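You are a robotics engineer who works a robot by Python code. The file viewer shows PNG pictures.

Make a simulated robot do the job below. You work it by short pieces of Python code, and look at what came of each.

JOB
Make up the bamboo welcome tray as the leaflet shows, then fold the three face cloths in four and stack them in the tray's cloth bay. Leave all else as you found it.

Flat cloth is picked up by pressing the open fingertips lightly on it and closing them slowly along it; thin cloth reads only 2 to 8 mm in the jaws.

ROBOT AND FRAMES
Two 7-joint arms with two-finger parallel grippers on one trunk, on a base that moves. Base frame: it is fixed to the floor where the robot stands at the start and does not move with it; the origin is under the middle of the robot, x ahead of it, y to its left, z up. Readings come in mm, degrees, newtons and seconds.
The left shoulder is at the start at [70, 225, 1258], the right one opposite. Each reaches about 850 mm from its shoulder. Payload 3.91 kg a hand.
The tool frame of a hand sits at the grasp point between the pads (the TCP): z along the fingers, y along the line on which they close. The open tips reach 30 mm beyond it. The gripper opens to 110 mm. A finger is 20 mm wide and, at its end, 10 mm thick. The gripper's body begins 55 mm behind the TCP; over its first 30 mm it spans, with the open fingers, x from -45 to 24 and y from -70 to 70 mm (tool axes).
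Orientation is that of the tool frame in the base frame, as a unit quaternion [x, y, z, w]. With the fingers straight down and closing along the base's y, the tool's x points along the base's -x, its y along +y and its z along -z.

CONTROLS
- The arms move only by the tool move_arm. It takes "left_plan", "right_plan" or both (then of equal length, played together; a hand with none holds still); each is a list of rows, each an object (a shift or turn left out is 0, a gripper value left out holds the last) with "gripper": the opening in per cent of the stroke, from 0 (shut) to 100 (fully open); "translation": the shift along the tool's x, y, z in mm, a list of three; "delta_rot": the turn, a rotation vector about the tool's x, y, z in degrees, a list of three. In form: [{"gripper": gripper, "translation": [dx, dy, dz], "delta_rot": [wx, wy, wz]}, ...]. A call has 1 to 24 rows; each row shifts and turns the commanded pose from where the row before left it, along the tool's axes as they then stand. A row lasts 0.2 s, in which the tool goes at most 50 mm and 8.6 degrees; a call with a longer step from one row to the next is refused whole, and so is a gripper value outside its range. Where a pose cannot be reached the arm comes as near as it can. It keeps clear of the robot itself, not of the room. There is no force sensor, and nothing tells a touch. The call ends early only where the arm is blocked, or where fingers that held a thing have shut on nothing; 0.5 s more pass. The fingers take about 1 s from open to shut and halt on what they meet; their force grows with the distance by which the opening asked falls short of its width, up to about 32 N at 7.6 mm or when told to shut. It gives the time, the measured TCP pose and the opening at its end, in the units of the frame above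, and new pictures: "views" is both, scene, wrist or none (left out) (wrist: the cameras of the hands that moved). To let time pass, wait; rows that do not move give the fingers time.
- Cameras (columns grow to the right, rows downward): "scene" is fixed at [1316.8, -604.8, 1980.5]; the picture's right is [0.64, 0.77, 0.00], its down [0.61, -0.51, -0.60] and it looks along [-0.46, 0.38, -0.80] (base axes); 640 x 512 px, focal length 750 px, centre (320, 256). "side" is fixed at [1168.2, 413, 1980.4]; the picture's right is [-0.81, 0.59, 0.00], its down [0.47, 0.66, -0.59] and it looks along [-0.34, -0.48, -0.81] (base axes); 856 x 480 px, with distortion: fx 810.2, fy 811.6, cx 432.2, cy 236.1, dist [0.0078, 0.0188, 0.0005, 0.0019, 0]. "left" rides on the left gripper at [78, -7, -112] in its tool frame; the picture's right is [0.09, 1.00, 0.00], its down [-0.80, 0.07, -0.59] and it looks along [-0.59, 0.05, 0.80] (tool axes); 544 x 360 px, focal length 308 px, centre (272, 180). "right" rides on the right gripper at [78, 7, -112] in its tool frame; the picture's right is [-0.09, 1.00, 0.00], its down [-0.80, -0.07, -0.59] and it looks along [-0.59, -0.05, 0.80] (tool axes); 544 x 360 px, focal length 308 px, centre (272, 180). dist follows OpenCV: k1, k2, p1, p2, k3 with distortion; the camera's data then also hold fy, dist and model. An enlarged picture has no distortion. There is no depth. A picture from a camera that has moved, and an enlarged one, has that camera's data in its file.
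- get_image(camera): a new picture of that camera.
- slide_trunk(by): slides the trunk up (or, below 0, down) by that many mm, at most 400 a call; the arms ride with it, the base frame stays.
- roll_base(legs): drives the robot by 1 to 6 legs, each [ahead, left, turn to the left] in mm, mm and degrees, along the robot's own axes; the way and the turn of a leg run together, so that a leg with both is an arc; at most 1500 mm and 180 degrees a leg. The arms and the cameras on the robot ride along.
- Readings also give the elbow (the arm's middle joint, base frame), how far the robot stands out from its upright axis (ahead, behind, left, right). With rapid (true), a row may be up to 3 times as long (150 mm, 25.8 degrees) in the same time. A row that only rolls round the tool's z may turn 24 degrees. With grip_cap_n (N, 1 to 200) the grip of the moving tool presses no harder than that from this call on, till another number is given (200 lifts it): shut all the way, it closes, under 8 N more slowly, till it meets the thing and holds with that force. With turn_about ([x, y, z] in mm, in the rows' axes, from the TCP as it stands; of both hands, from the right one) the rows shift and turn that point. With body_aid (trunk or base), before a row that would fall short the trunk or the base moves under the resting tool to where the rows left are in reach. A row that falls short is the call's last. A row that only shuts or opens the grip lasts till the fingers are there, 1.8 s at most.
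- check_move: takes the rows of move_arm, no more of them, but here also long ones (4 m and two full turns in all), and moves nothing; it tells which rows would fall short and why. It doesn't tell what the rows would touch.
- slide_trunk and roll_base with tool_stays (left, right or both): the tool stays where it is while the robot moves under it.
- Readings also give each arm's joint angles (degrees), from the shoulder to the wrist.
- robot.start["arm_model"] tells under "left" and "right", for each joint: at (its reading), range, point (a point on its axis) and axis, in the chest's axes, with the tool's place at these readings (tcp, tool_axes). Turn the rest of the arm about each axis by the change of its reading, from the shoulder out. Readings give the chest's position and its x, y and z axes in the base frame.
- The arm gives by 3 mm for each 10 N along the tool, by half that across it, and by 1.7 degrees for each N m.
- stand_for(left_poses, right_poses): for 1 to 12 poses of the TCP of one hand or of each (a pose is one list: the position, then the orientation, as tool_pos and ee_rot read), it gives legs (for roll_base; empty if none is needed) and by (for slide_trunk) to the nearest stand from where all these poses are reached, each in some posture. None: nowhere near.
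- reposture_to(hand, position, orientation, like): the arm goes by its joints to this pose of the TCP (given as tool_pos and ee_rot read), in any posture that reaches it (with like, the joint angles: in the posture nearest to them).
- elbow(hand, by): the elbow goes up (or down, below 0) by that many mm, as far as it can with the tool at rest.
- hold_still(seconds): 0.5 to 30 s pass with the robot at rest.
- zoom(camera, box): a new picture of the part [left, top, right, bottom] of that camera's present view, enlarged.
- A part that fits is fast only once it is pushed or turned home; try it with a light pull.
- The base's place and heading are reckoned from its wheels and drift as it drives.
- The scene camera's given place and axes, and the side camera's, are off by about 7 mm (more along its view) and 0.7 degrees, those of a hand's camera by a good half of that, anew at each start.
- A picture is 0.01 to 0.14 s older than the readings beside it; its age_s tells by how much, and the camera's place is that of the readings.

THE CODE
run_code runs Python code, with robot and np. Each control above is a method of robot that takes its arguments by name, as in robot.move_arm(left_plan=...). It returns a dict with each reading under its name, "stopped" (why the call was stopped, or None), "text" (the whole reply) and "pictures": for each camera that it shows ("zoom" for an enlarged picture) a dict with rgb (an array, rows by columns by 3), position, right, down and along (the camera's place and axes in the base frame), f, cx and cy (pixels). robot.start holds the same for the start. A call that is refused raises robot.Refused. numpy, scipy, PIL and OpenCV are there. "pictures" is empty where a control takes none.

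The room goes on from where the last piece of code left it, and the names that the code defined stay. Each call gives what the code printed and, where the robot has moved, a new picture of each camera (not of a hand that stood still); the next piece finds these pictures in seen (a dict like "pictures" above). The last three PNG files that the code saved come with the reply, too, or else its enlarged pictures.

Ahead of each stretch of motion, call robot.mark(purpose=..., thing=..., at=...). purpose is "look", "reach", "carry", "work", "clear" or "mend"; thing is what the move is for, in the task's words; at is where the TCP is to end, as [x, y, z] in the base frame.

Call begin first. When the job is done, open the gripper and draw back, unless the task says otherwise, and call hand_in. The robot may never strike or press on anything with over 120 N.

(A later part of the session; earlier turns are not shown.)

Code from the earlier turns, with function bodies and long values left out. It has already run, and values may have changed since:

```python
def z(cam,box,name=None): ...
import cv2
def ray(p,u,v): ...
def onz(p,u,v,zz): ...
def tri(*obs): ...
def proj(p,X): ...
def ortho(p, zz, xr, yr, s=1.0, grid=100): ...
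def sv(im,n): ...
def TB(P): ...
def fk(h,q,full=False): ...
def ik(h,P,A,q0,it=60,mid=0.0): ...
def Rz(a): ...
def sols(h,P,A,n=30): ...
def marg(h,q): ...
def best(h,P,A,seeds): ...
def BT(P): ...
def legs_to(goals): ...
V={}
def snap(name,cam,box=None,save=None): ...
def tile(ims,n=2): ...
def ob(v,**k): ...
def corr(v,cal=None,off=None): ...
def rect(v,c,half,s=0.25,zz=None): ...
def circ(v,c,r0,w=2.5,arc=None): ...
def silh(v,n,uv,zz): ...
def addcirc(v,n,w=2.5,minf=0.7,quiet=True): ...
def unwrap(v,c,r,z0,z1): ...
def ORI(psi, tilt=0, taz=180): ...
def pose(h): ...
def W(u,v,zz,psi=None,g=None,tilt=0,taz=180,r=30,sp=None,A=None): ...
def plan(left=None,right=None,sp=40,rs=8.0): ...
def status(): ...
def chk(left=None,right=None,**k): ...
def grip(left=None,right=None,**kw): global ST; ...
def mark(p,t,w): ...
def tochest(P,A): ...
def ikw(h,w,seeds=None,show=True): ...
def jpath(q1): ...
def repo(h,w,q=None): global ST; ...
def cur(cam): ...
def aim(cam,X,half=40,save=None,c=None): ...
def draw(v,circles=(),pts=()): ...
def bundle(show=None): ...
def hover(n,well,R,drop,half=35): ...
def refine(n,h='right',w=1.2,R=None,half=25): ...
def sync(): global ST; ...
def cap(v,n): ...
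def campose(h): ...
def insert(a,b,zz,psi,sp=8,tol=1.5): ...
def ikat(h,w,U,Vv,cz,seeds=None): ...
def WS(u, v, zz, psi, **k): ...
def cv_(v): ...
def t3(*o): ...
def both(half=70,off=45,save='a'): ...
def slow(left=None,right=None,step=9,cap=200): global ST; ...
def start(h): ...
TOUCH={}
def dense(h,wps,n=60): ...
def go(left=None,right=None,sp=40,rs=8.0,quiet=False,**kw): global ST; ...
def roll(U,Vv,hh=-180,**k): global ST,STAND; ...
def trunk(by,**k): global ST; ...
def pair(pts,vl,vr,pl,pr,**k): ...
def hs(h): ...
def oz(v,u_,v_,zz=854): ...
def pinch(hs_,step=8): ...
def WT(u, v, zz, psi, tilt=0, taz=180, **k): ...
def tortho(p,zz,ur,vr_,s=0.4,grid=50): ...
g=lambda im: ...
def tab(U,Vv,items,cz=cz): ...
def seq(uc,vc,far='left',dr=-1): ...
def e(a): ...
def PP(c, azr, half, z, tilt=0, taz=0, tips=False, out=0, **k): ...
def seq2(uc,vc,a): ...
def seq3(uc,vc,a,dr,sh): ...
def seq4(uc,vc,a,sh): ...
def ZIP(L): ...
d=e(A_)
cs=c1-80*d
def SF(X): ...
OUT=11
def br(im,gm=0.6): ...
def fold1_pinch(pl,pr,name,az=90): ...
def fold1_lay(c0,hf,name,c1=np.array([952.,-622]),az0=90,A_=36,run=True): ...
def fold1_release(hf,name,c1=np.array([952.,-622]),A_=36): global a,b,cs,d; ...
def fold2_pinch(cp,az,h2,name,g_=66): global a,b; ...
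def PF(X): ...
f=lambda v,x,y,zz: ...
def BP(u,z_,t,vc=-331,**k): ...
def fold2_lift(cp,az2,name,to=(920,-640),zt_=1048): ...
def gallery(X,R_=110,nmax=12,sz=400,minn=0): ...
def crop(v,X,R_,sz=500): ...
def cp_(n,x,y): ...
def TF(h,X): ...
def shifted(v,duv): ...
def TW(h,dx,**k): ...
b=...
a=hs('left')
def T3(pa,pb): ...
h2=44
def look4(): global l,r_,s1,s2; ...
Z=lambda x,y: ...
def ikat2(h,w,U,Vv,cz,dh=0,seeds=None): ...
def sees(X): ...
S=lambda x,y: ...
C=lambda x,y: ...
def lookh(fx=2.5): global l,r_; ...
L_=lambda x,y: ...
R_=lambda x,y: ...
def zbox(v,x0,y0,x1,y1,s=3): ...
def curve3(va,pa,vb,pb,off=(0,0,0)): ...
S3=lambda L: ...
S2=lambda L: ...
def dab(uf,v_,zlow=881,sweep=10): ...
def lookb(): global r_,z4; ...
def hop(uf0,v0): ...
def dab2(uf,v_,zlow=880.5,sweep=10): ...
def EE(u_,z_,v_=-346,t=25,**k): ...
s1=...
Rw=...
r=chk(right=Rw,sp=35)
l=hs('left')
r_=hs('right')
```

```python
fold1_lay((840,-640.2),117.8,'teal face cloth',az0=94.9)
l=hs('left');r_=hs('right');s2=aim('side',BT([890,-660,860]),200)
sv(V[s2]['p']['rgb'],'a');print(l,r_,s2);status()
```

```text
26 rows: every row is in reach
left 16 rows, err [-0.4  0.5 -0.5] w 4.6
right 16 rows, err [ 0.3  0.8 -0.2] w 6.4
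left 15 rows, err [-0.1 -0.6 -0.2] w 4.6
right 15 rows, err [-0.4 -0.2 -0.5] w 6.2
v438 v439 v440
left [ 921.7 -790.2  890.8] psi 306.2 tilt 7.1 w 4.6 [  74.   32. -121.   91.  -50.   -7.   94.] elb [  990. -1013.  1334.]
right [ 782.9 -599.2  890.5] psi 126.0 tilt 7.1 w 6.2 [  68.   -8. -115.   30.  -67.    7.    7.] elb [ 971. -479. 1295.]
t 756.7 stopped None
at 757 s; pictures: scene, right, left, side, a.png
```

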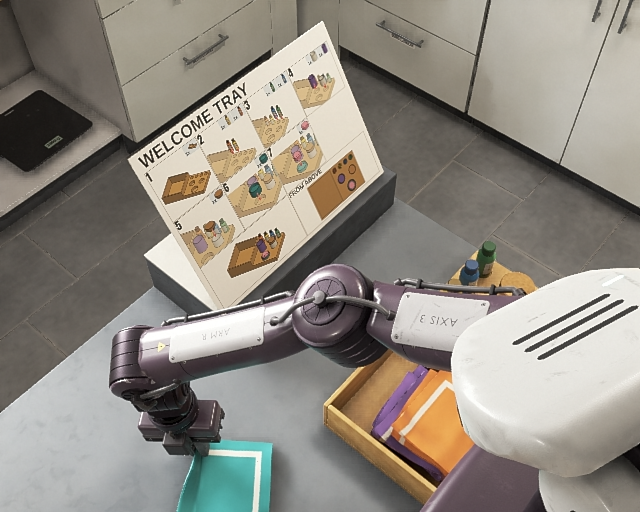

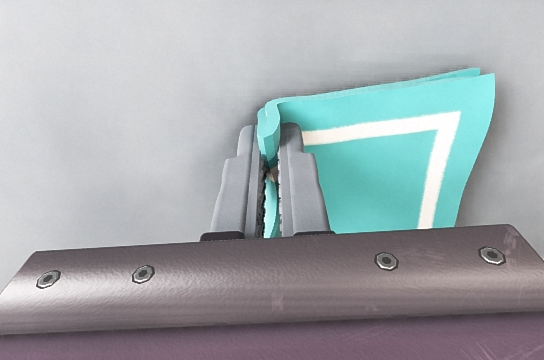

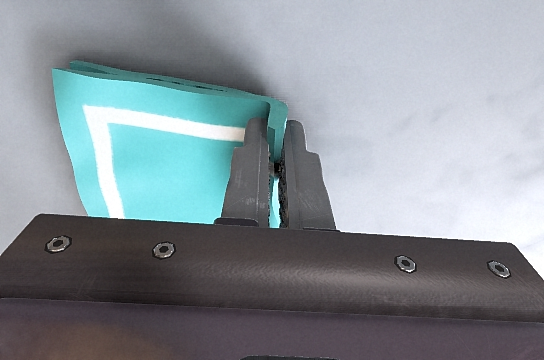

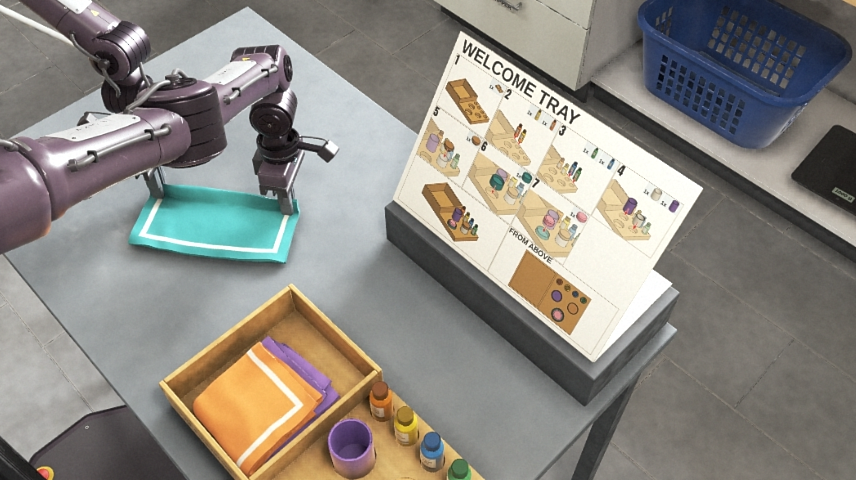

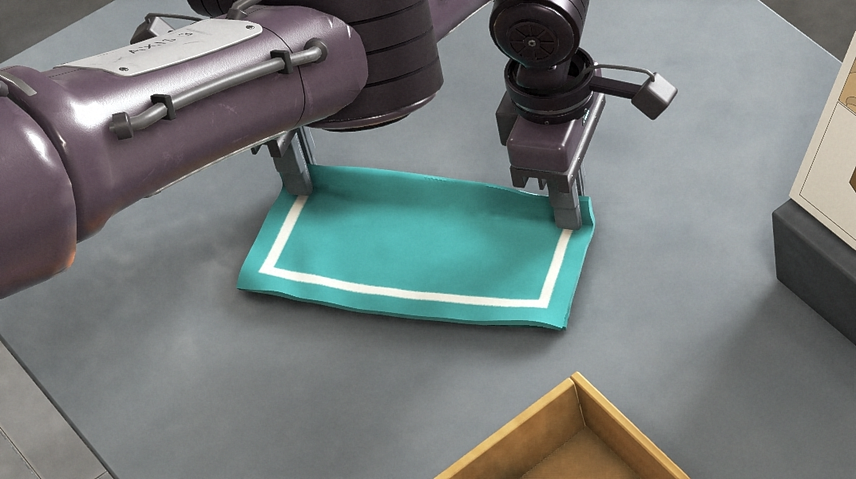

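```python
fold1_release(117.8,'teal face cloth');print(a,b,cs);status()
```

```text
20 rows: every row is in reach
left 20 rows, err [-0.6  0.3  0.1] w 66.4
right 20 rows, err [ 0.7  0.3 -0.8] w 65.3
v441 v442 [ 887.3 -669. ]
left [ 842.9 -700.5  950.1] psi 215.7 tilt 11.8 w 66.4 [  86.   12. -126.   76.  -50.   16.   12.] elb [ 947. -919. 1382.]
right [ 931.7 -637.   949.2] psi 36.0 tilt 12.0 w 65.3 [ 56.  24. -92. 100. -66. -40. 119.] elb [1007. -316. 1257.]
t 761.8 stopped None
at 762 s; pictures: scene, right, left, side, a.png, b.png
```

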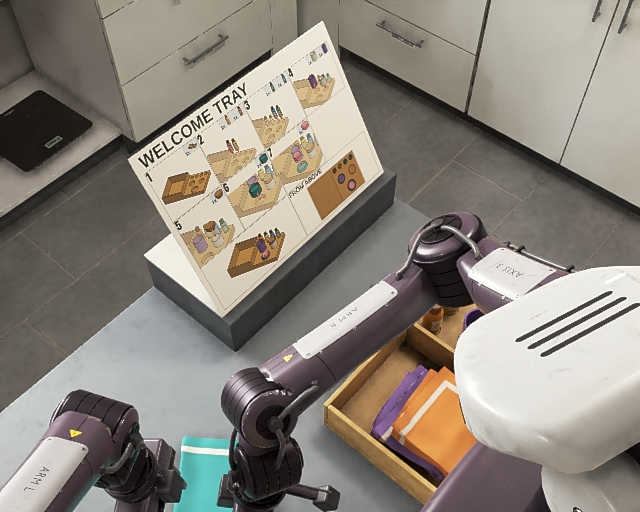

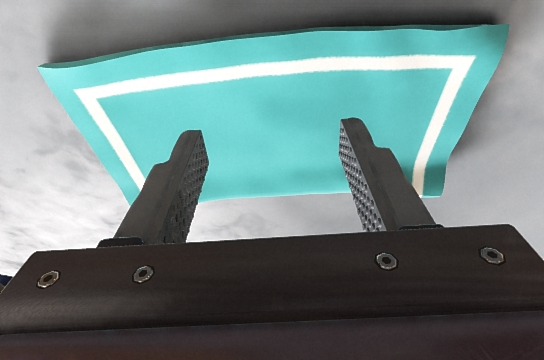

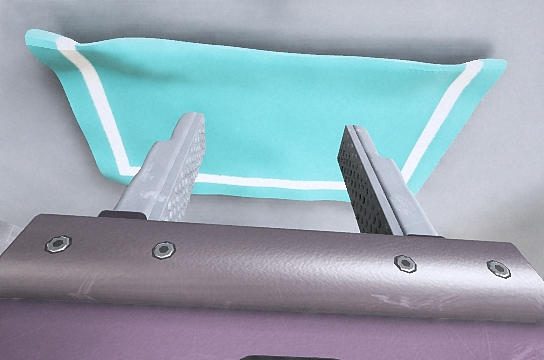

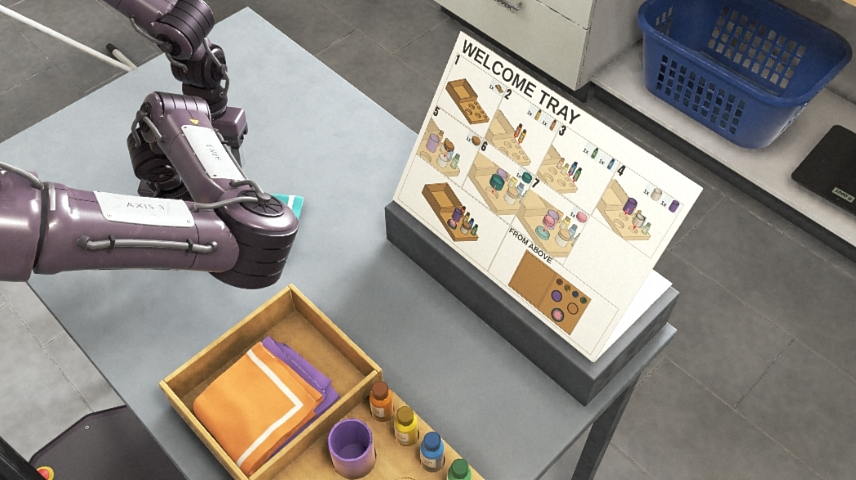

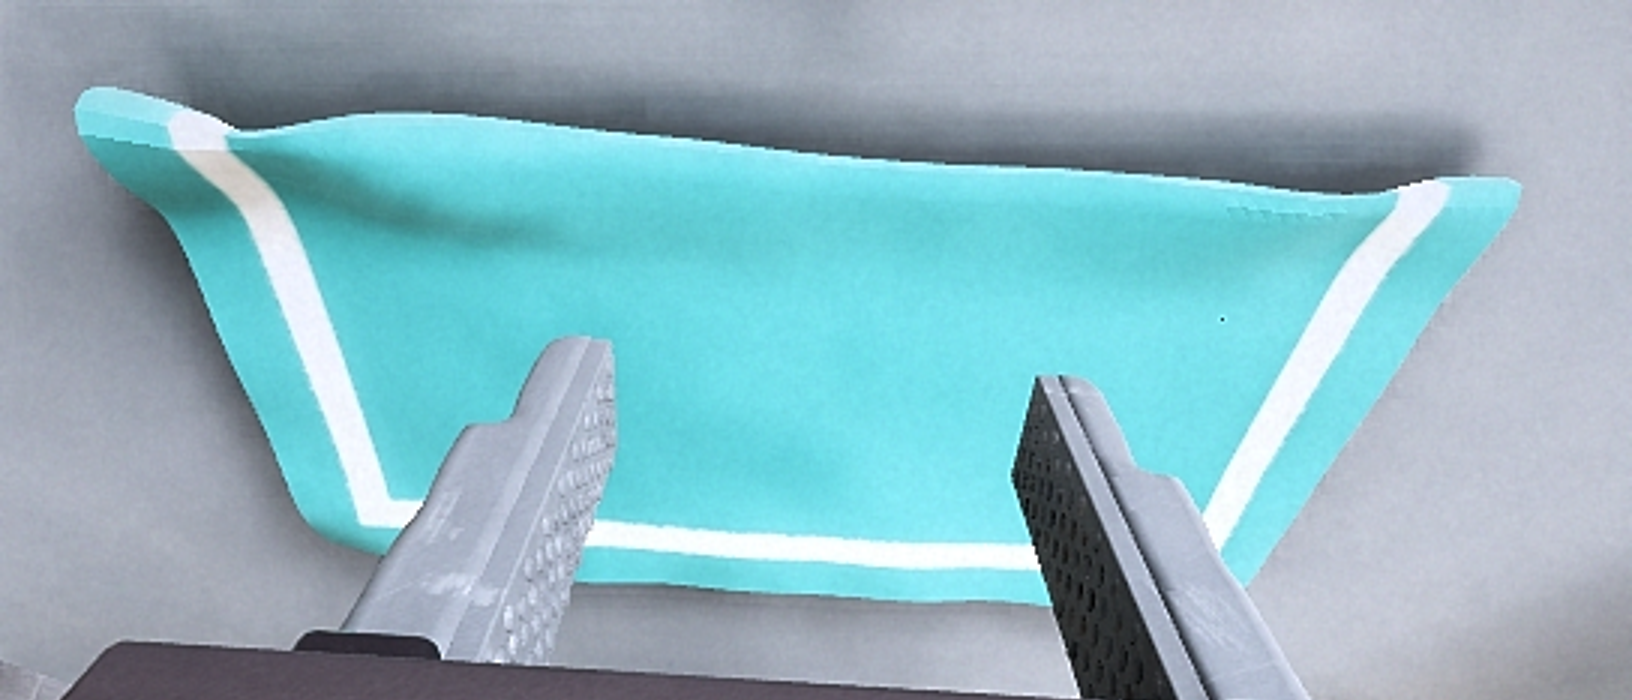

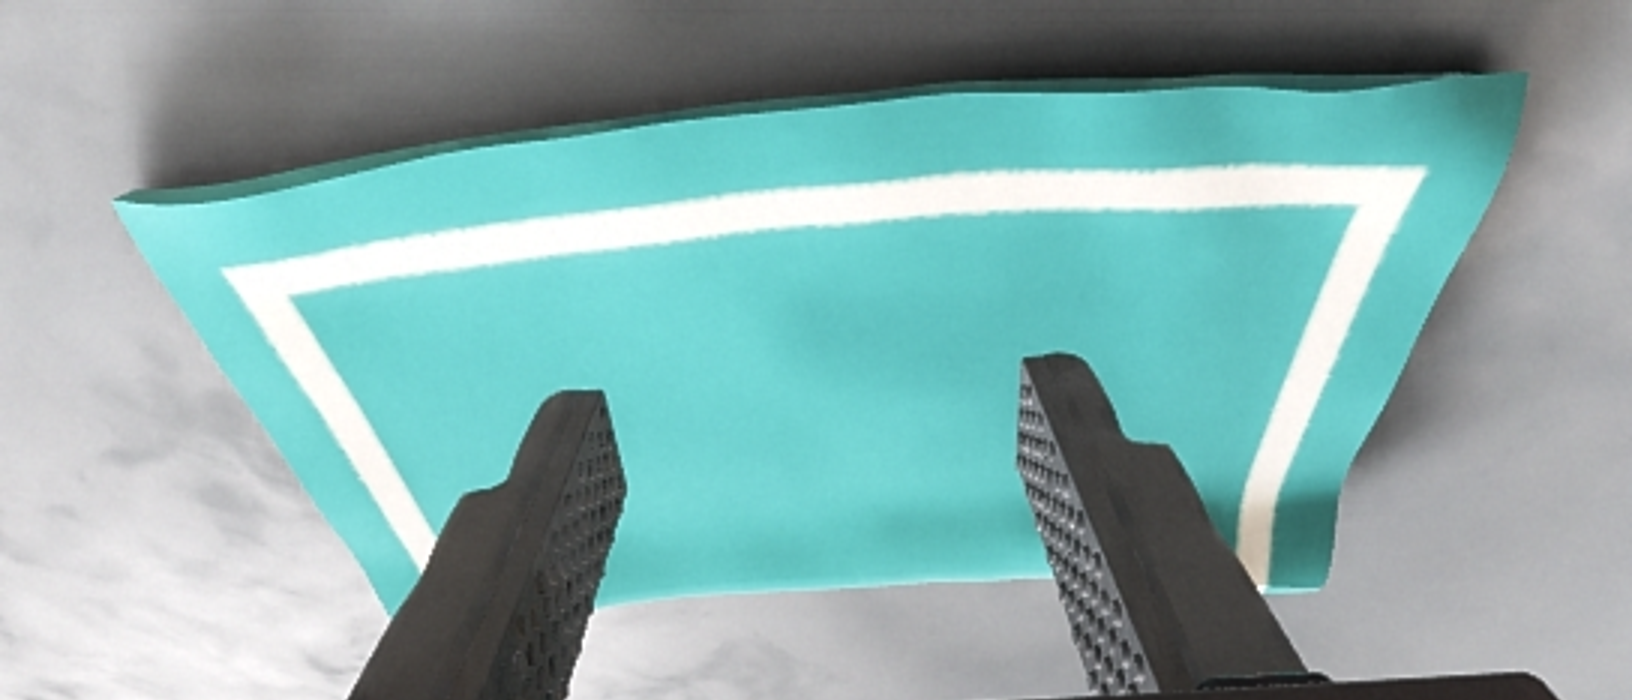

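```python
print('stripe -y',T3((360,524),(1428,169)))
print('crease -y',T3((76,125),(1327,588)))
for p in [(221,267),(114,202),(1528,74),(1428,169),(800,108),(1350,470),(300,490)]: print('R',p,SF(oz(b,p[0]/3,p[1]/3,858)),SF(oz(b,p[0]/3,p[1]/3,863)))
for p in [(76,120),(170,120),(400,113),(800,148),(1200,182),(1450,182),(1521,186),(1400,355),(230,360)]: print('L',p,SF(oz(a,p[0]/3,p[1]/3,860)),SF(oz(a,p[0]/3,p[1]/3,868)))
def BQ(u,z_,t,vc=-326,**k): return PP([u,vc],90,h2,z_,t,0,tips=True,out=OUT,**k)
for U_ in (1420,1470,1520):
  print(U_)
  for u_,z_,t_ in [(1150,1045,12),(1150,1045,20),(1090,1010,20),(1010,925,20)]:
    w=BQ(u_,z_,t_);print('  ',u_,z_,t_,[None if x is None else (x[0].tolist(),x[1]) for x in (ikat('left',w[0],U_,-330,1413),ikat('right',w[1],U_,-330,1413))])
```

```text
stripe -y (array([  53.2, -120.6,  862.5]), np.float64(1.0))
crease -y (array([ -63.3, -134. ,  874.6]), np.float64(1.3))
R (221, 267) [ 51.1 125.7 858. ] [ 53.8 121.9 863. ]
R (114, 202) [ 67.1 138.7 858. ] [ 69.4 134.6 863. ]
R (1528, 74) [  67.8 -136.   858. ] [  70.1 -132.3  863. ]
R (1428, 169) [  50.4 -124.8  858. ] [  53.2 -121.5  863. ]
R (800, 108) [ 73.5  -0.3 858. ] [ 75.6  -0.5 863. ]
R (1350, 470) [ -34.7 -138.4  858. ] [ -29.5 -134.7  863. ]
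R (300, 490) [-14.7 141.8 858. ] [-10.1 137.7 863. ]
L (76, 120) [ -57.2 -143.2  860. ] [ -61.3 -136.9  868. ]
L (170, 120) [ -58.8 -125.   860. ] [ -62.8 -119.6  868. ]
L (400, 113) [-64.1 -80.4 860. ] [-67.9 -77.  868. ]
L (800, 148) [-64.1  -4.1 860. ] [-67.8  -4.1 868. ]
L (1200, 182) [-64.2  75.9 860. ] [-68.   72.2 868. ]
L (1450, 182) [-68.6 125.1 860. ] [-72.2 119.2 868. ]
L (1521, 186) [-69.1 139.5 860. ] [-72.6 133.  868. ]
L (1400, 355) [-27.6 138.3 860. ] [-33.  131.8 868. ]
L (230, 360) [  -0.8 -135.6  860. ] [  -7.5 -129.8  868. ]
1420
   1150 1045 12 [([89.0, 33.0, -108.0, 125.0, -64.0, 1.0, 90.0], 19), ([89.0, 35.0, -108.0, 126.0, -65.0, 0.0, 89.0], 18)]
   1150 1045 20 [([90.0, 31.0, -109.0, 119.0, -64.0, 11.0, 87.0], 20), ([89.0, 33.0, -109.0, 120.0, -64.0, 11.0, 86.0], 20)]
   1090 1010 20 [([86.0, 27.0, -110.0, 104.0, -64.0, 14.0, 76.0], 20), ([86.0, 29.0, -110.0, 105.0, -64.0, 13.0, 75.0], 20)]
   1010 925 20 [([76.0, 16.0, -111.0, 73.0, -64.0, 17.0, 57.0], 20), ([76.0, 18.0, -111.0, 74.0, -64.0, 16.0, 57.0], 20)]
1470
   1150 1045 12 [([91.0, 31.0, -109.0, 116.0, -64.0, 6.0, 84.0], 20), ([91.0, 33.0, -109.0, 117.0, -64.0, 6.0, 83.0], 20)]
   1150 1045 20 [([92.0, 29.0, -110.0, 110.0, -64.0, 16.0, 81.0], 20), ([92.0, 30.0, -110.0, 111.0, -64.0, 16.0, 80.0], 20)]
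   1090 1010 20 [([88.0, 23.0, -112.0, 93.0, -65.0, 19.0, 70.0], 19), ([88.0, 25.0, -112.0, 94.0, -65.0, 19.0, 69.0], 19)]
   1010 925 20 [([77.0, 8.0, -114.0, 56.0, -66.0, 25.0, 50.0], 18), ([77.0, 10.0, -114.0, 58.0, -66.0, 25.0, 50.0], 18)]
1520
   1150 1045 12 [([92.0, 29.0, -109.0, 106.0, -64.0, 11.0, 78.0], 20), ([92.0, 30.0, -109.0, 107.0, -64.0, 11.0, 77.0], 20)]
   1150 1045 20 [([93.0, 25.0, -112.0, 99.0, -65.0, 22.0, 74.0], 19), ([93.0, 27.0, -112.0, 100.0, -65.0, 22.0, 73.0], 19)]
   1090 1010 20 [([89.0, 18.0, -114.0, 80.0, -66.0, 26.0, 64.0], 18), ([89.0, 19.0, -114.0, 81.0, -66.0, 26.0, 63.0], 18)]
   1010 925 20 [([77.0, -5.0, -127.0, 32.0, -65.0, 43.0, 44.0], 18), ([76.0, -3.0, -126.0, 33.0, -66.0, 41.0, 43.0], 18)]
at 762 s; pictures: none, as the robot has not moved
```

```python
cp=cs+3*d+(1-5.5)*e(126);az2=36.7;h2=44
fold2_pinch(cp,az2,h2,'teal face cloth');status()
```

```text
5 rows: every row is in reach
left 5 rows, err [ 0.3 -0.1  1.5] w 66.4
right 5 rows, err [0.1 0.9 1.4] w 65.3
left width 15.0 [ 852.4 -700.4  888.4] None
right width 15.0 [ 932.3 -641.4  887.8] None
left width 9.9 None
right width 9.0 None
left [ 852.7 -699.9  888.6] psi 216.7 tilt 11.1 w 9.9 [  76.   10. -125.   67.  -49.   12.    8.] elb [ 955. -906. 1332.]
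right [ 932.2 -641.   887.9] psi 37.0 tilt 11.4 w 9.0 [ 52.  22. -96.  89. -54. -39. 108.] elb [1016. -328. 1236.]
t 768.6 stopped None
at 769 s; pictures: scene, right, left, side, a.png, b.png
```

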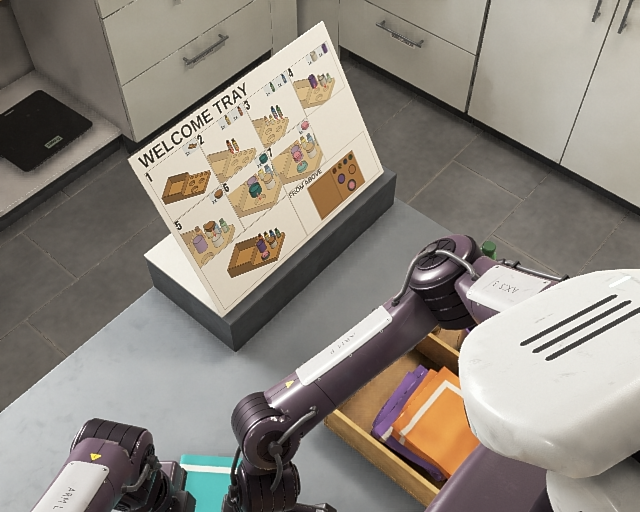

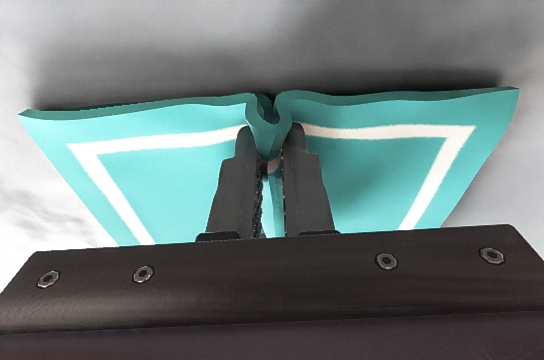

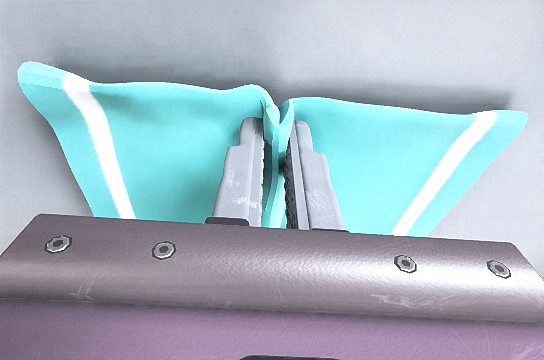

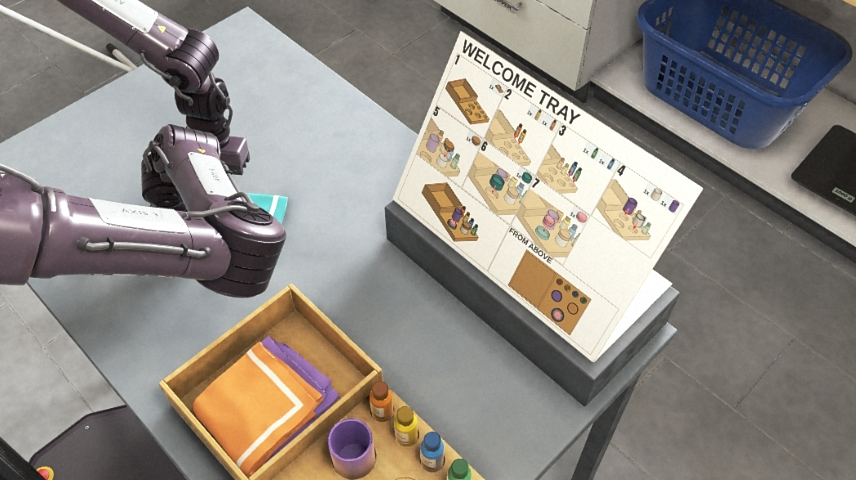

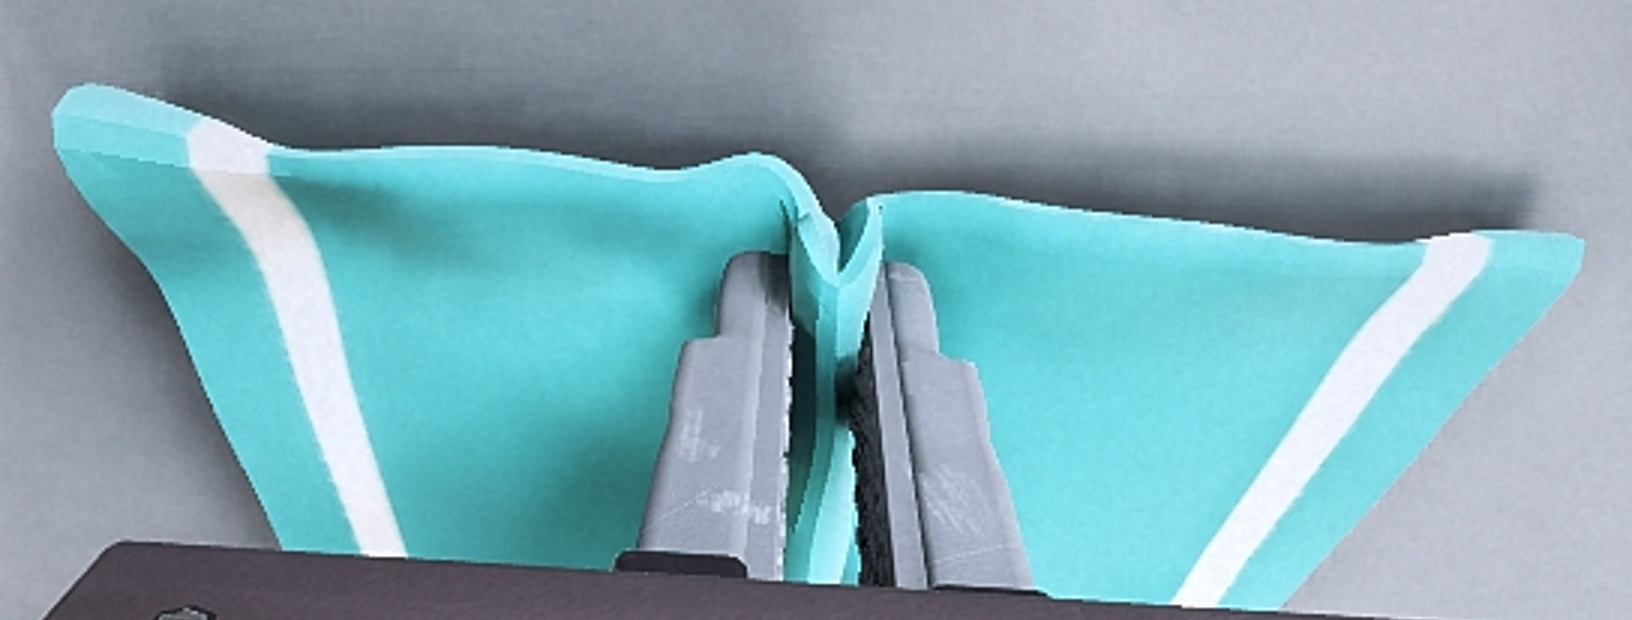

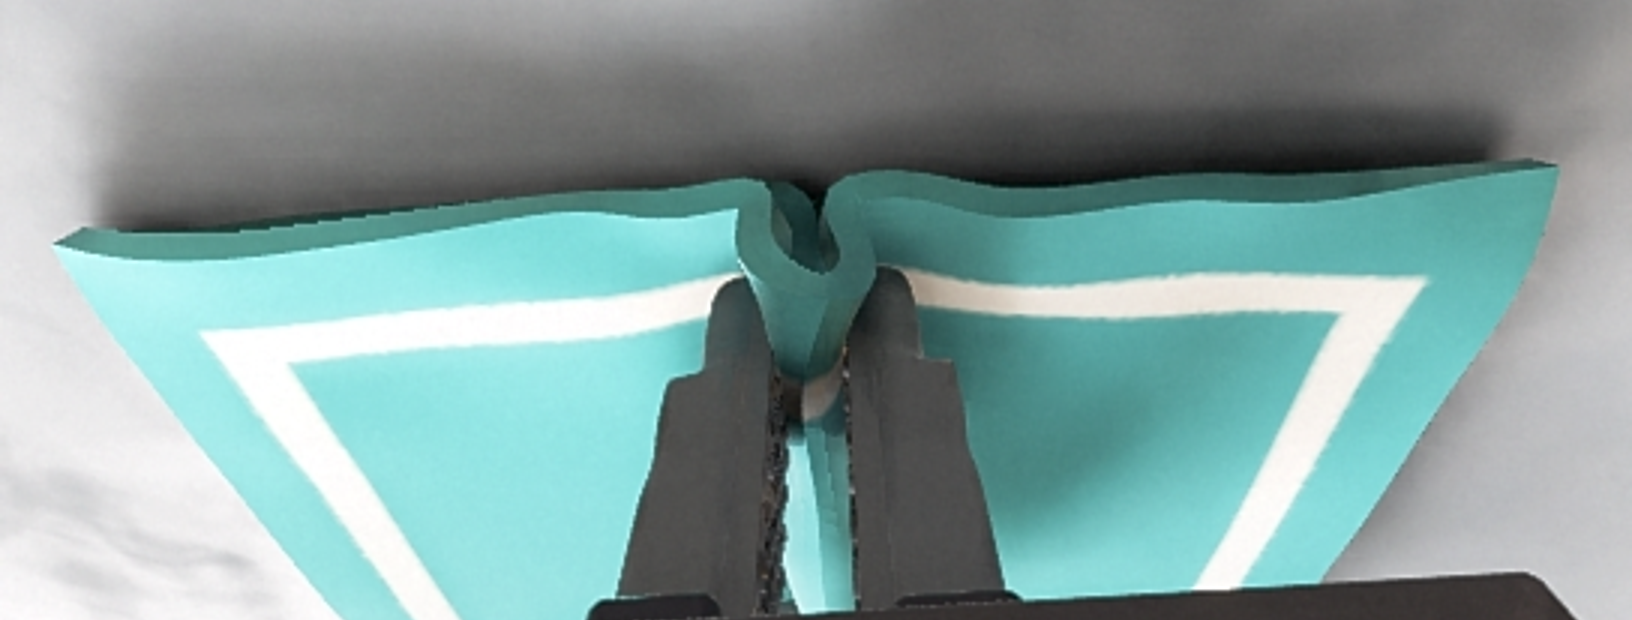

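```python
for nm,v_,p,zz in [('R stripe +y',b,(199,332),861),('R stripe -y',b,(1430,278),861),('L stripe -y',a,(188,150),873),('L stripe +y',a,(1492,240),866),('L side -y',a,(358,553),860),('L side +y',a,(1222,603),860)]:
    print(nm,PF(oz(v_,p[0]/3,(p[1]+100)/3,zz)))
to=np.array([1005.,-641])
L2=[PP(cp,az2,h2,965,tips=True,out=OUT),PP((cp+to)/2,(az2+90)/2,h2,1020,5,0,tips=True,out=OUT),PP(to,90,h2,1062,18,0,tips=True,out=OUT)]
Lw2,Rw2=ZIP(L2)
r=chk(left=Lw2,right=Rw2,sp=20,rs=5)
if 'every row' in r['text']:
    mark('carry','teal face cloth',BT([1005,-330,930]))
    go(left=Lw2,right=Rw2,sp=20,rs=5);TOUCH['left']=TOUCH['right']=False
    lookh();status()
```

```text
R stripe +y [ 53.6  97.9 861. ]
R stripe -y [ 46.7 -95.7 861. ]
L stripe -y [-73.9 -80.3 873. ]
L stripe +y [-72.4  94.7 866. ]
L side -y [ 32.  -92.5 860. ]
L side +y [ 31.  100.8 860. ]
18 rows: every row is in reach
left 18 rows, err [0.2 0.3 0.5] w 9.1
right 18 rows, err [-0.1  0.3 -0.4] w 8.6
v445 v446
left [ 996.1 -690.1 1090.6] psi 270.0 tilt 20.6 w 9.1 [  89.   32. -103.  117.  -70.   11.   84.] elb [  978. -1014.  1403.]
right [ 995.8 -591.2 1089.7] psi 90.3 tilt 20.8 w 8.6 [  89.   34. -104.  118.  -69.   12.   83.] elb [ 981. -269. 1405.]
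t 772.7 stopped None
at 773 s; pictures: scene, right, left, side, b.png
```

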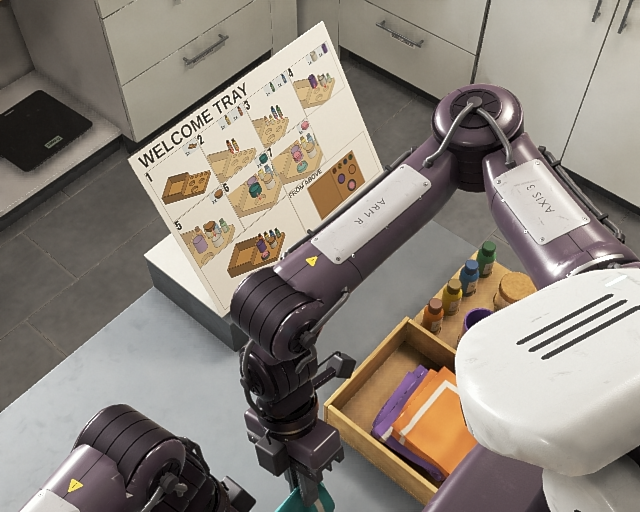

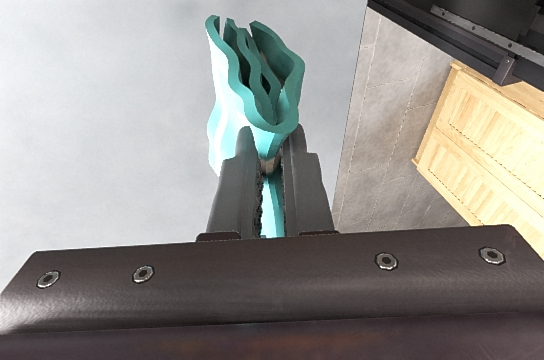

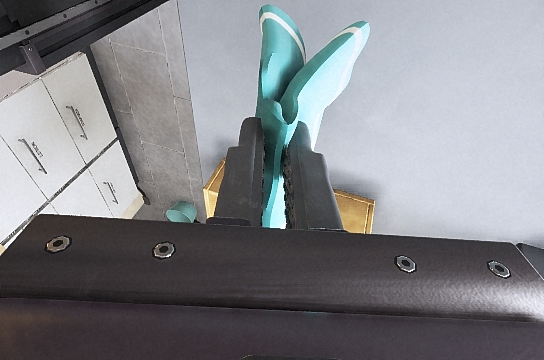

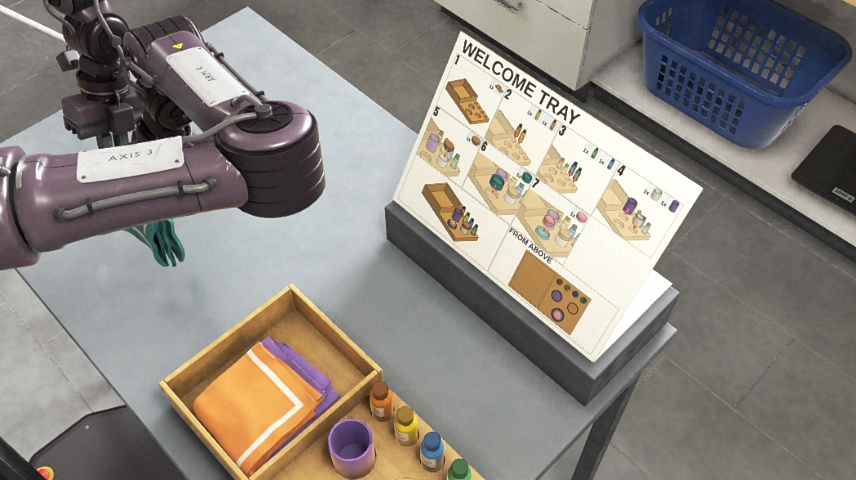

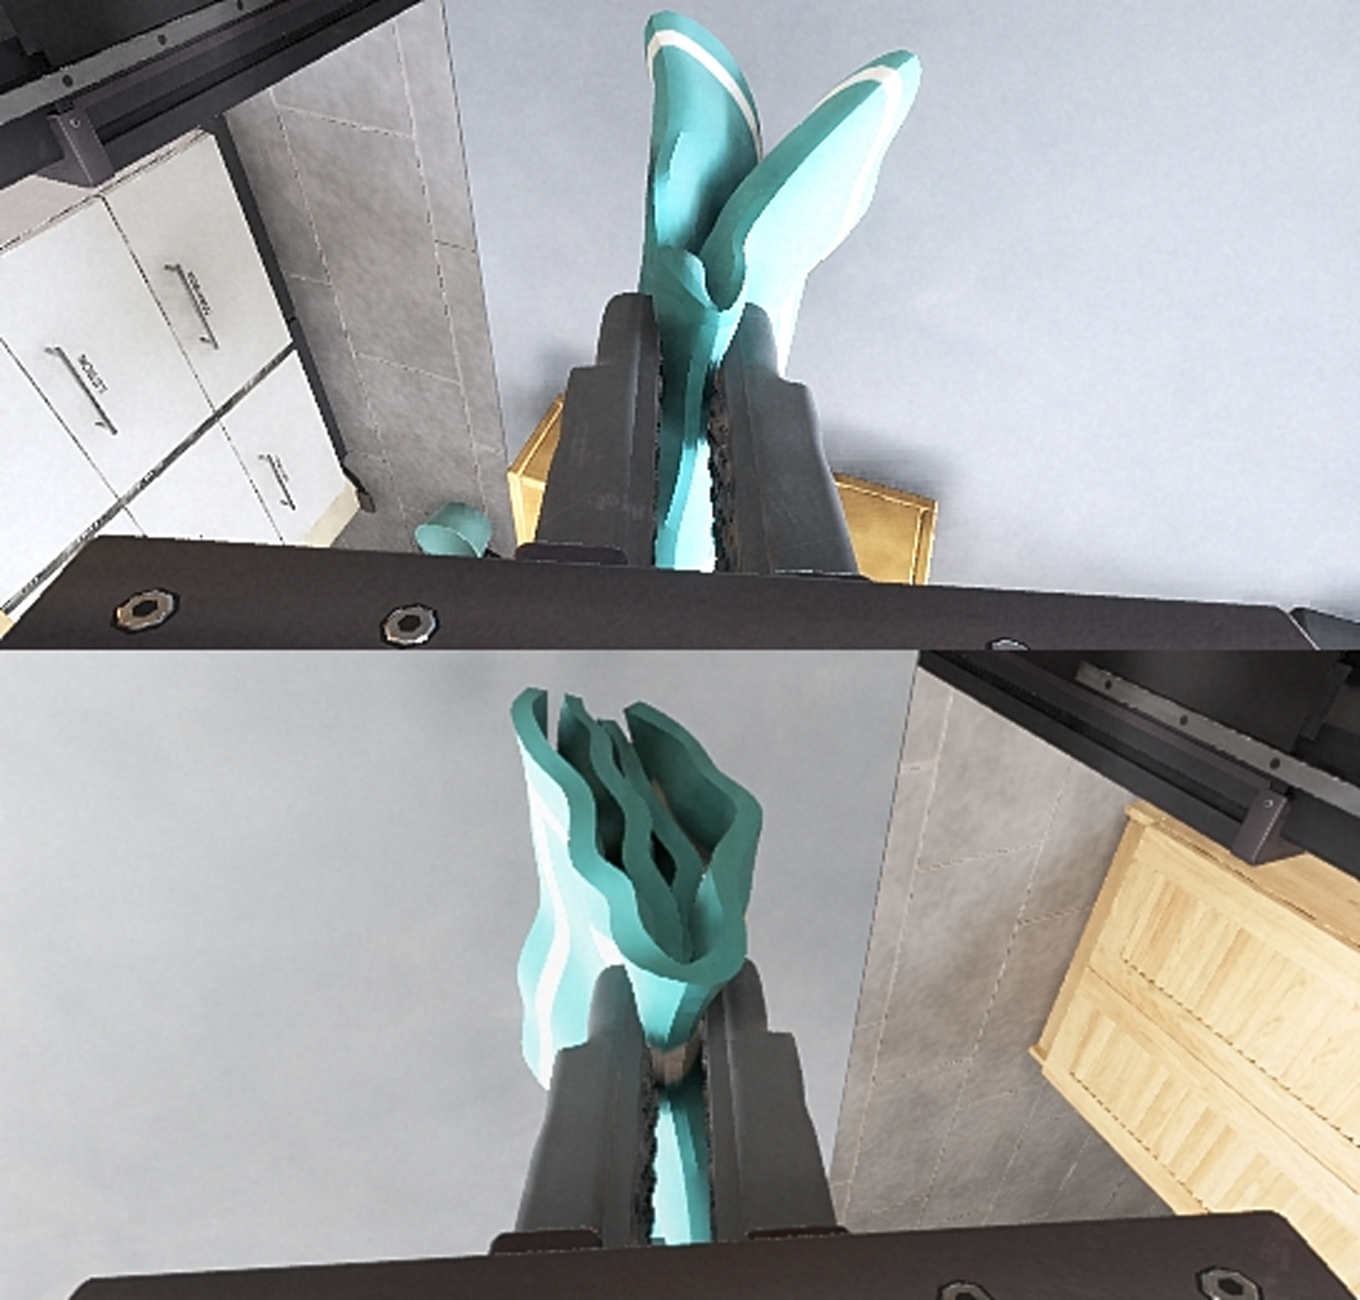

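```python
roll(1445,-333)
look4();status()
```

```text
base [1447.  -324.3] -171.5 None
v447 v448 v449 v450
left [1135.3 -370.7 1090.6] psi 269.7 tilt 20.6 w 9.1 [  89.   32. -103.  117.  -70.   11.   84.] elb [1115. -695. 1403.]
right [1135.4 -271.9 1089.7] psi 90.0 tilt 20.8 w 8.6 [  89.   34. -104.  118.  -69.   12.   83.] elb [1120.   49. 1405.]
t 776.8 stopped None
at 777 s; pictures: scene, right, left, side, a.png, b.png
```

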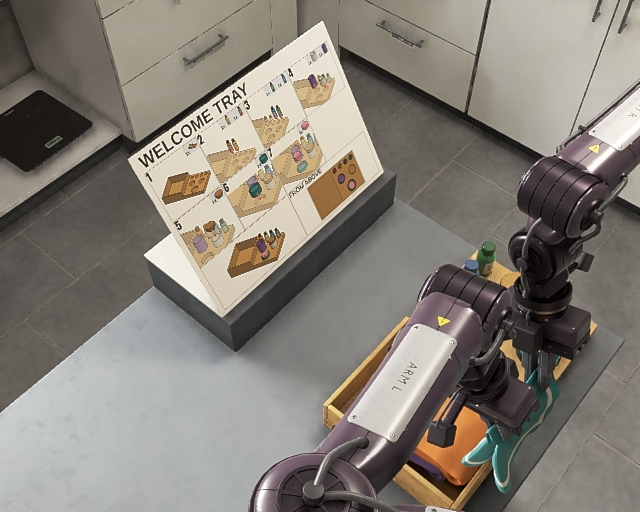

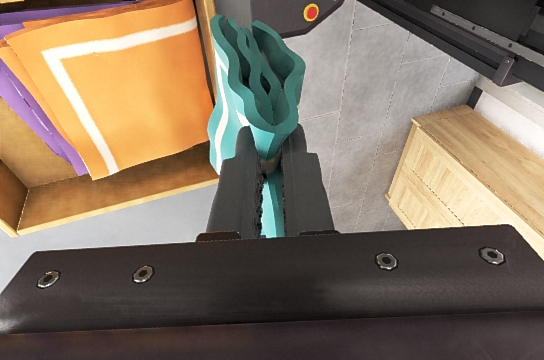

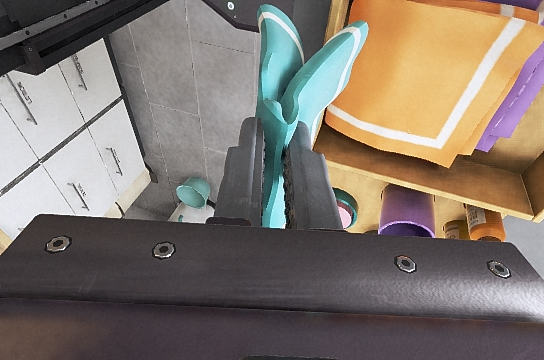

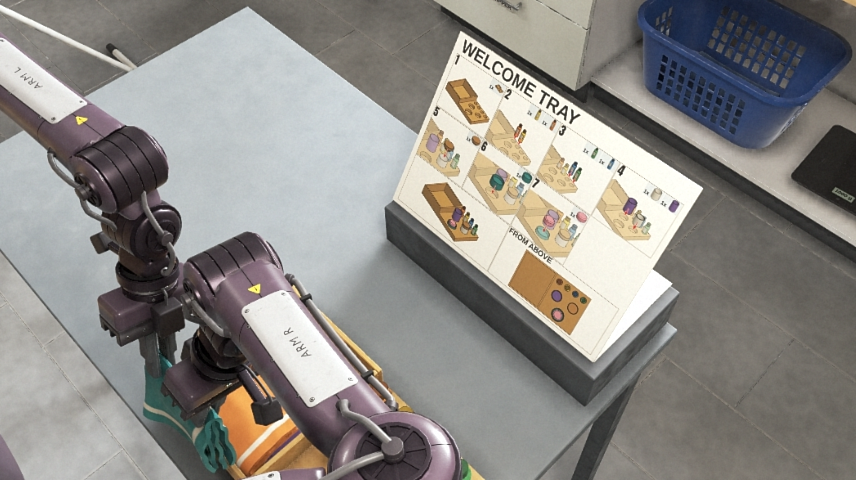

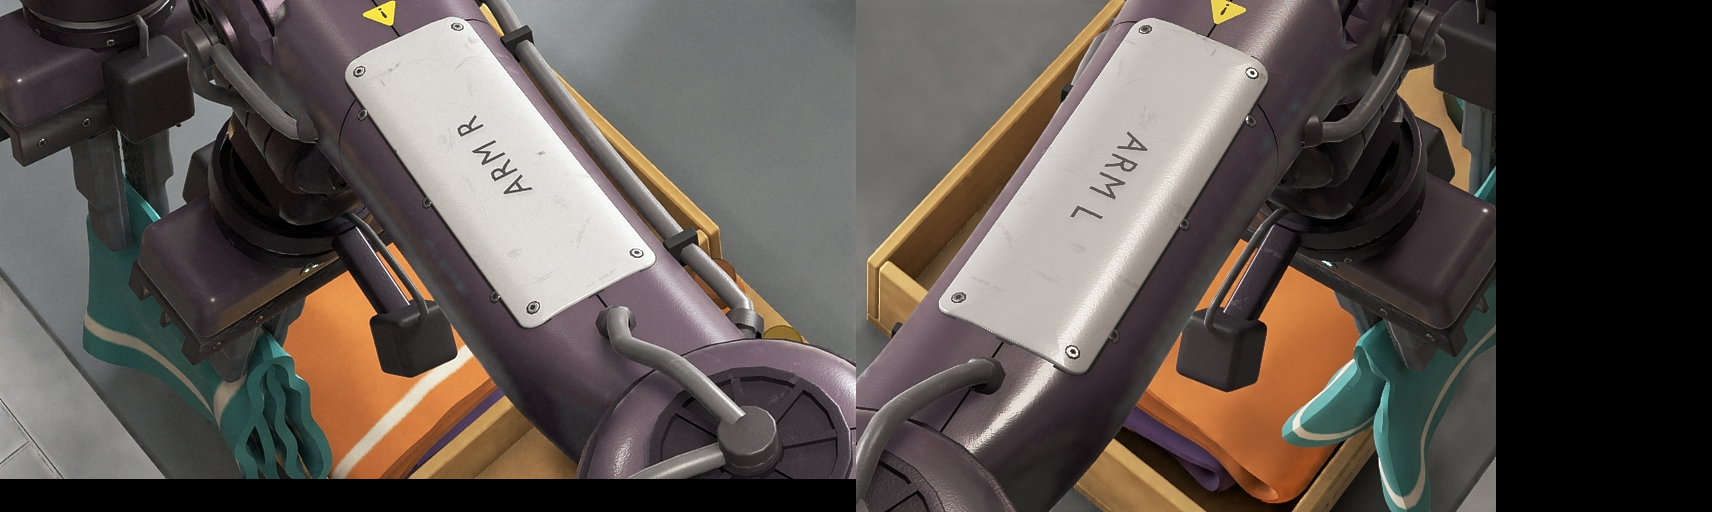

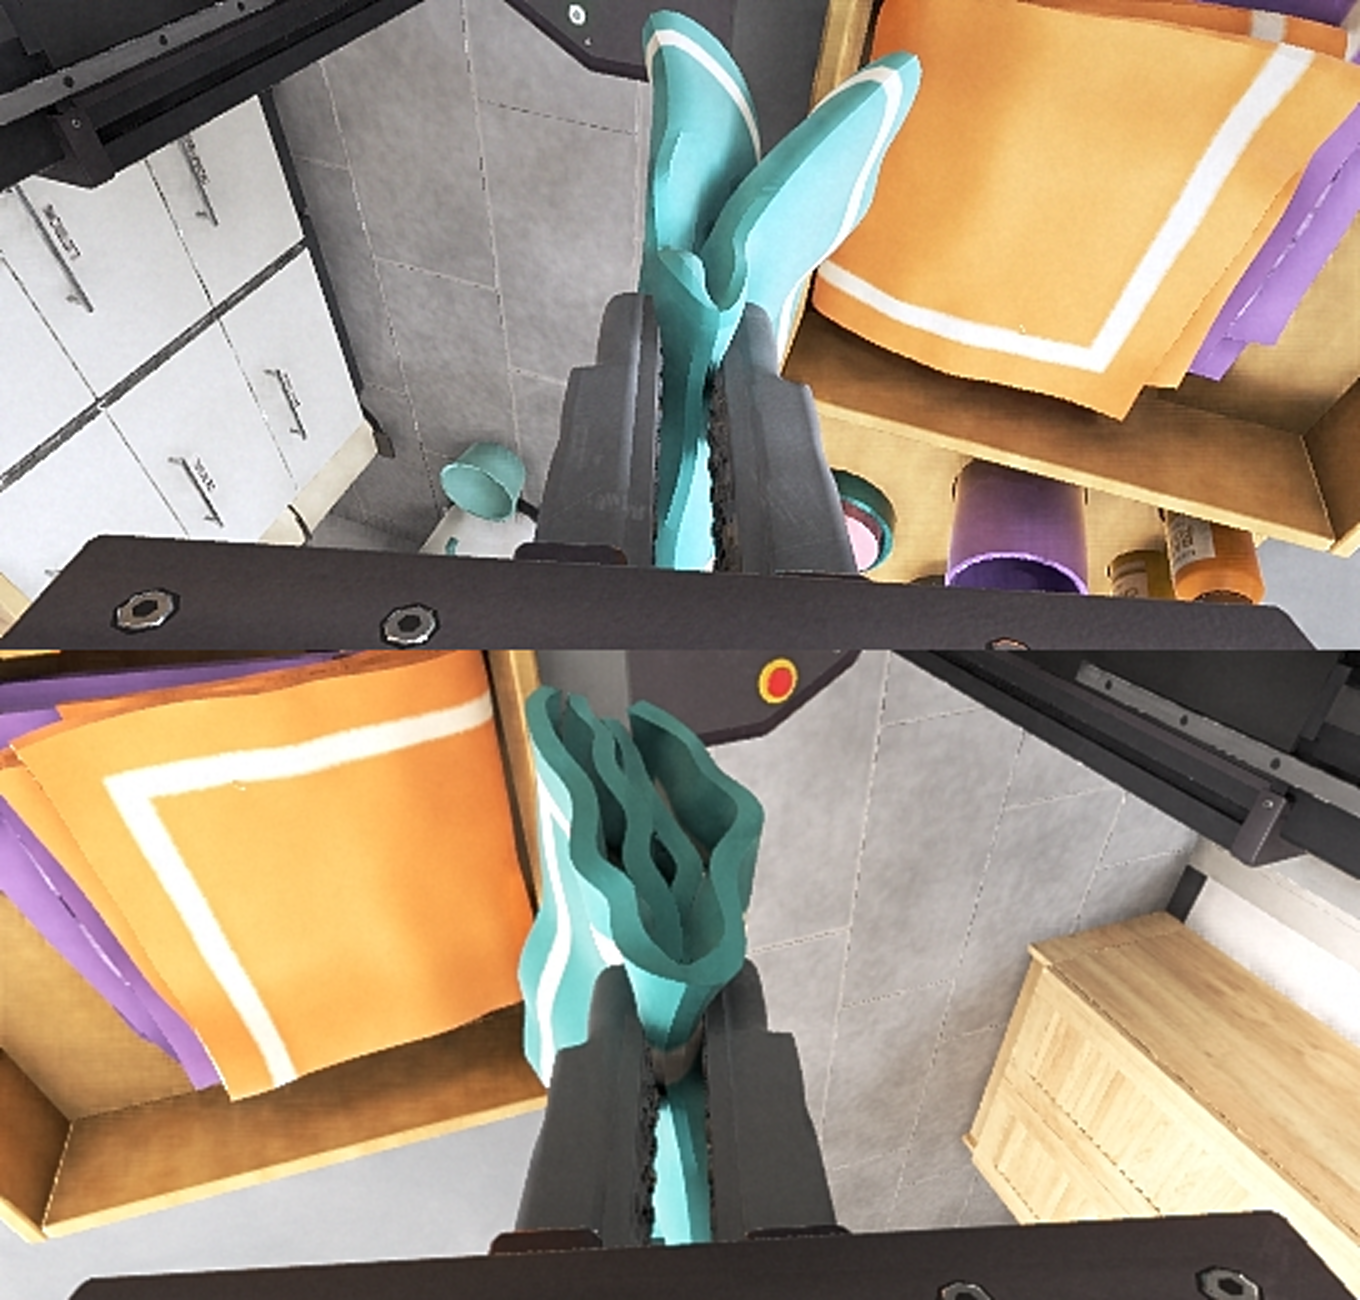

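```python
L_=lambda x,y:(l,x/2.5,y/2.5);R_=lambda x,y:(r_,x/2.5,(y-650)/2.5)
s3=aim('scene',BT([1150,-340,950]),100);s4=aim('side',BT([1150,-320,950]),100)
sv(tile([V[s4]['p']['rgb'],V[s3]['p']['rgb']]),'a');print(s3,s4)
print('far foot',t3(L_(912,55),(s1,1285-856,438)))
print('near foot',t3(L_(655,12),(s1,1400-856,510)),t3(L_(655,12),(s2,85,352)))
print('o stripe',t3(L_(1105,372),R_(103,778)),'mark',t3(L_(1022,330),R_(238,787)),'corner',t3(L_(1123,420),R_(8,748)))
print('wall',oz(*L_(1333,553),921),oz(*R_(35,1243),921),oz(*R_(545,1105),921),oz(*R_(520,660),921),oz(*R_(490,660),921),oz(*L_(832,10),921),oz(*L_(866,10),921))
print('o left',oz(*R_(230,1100),910),oz(*R_(520,1000),900),oz(*R_(400,1052),903), 'o right',oz(*L_(950,378),900),oz(*L_(815,310),895))
```

```text
v451 v452
far foot (array([1117.9, -386.8,  952. ]), np.float64(0.9))
near foot (array([1178.7, -396.1,  985.1]), np.float64(2.0)) (array([1189.2, -387.4,  952.3]), np.float64(0.0))
o stripe (array([1016.7, -271.5,  904.1]), np.float64(1.2)) mark (array([1051.2, -281. ,  903.4]), np.float64(0.5)) corner (array([1003.1, -257. ,  912.4]), np.float64(0.2))
wall [ 909.3 -224.3  921. ] [ 905.2 -435.   921. ] [1118.2 -435.9  921. ] [1144.1 -253.5  921. ] [1135.5 -252.3  921. ] [1144.2 -385.9  921. ] [1134.3 -387.4  921. ]
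o left [ 997.5 -396.6  910. ] [1119.8 -390.4  900. ] [1065.  -399.6  903. ] o right [1068.6 -247.2  900. ] [1131.6 -261.8  895. ]
at 777 s; pictures: a.png
```

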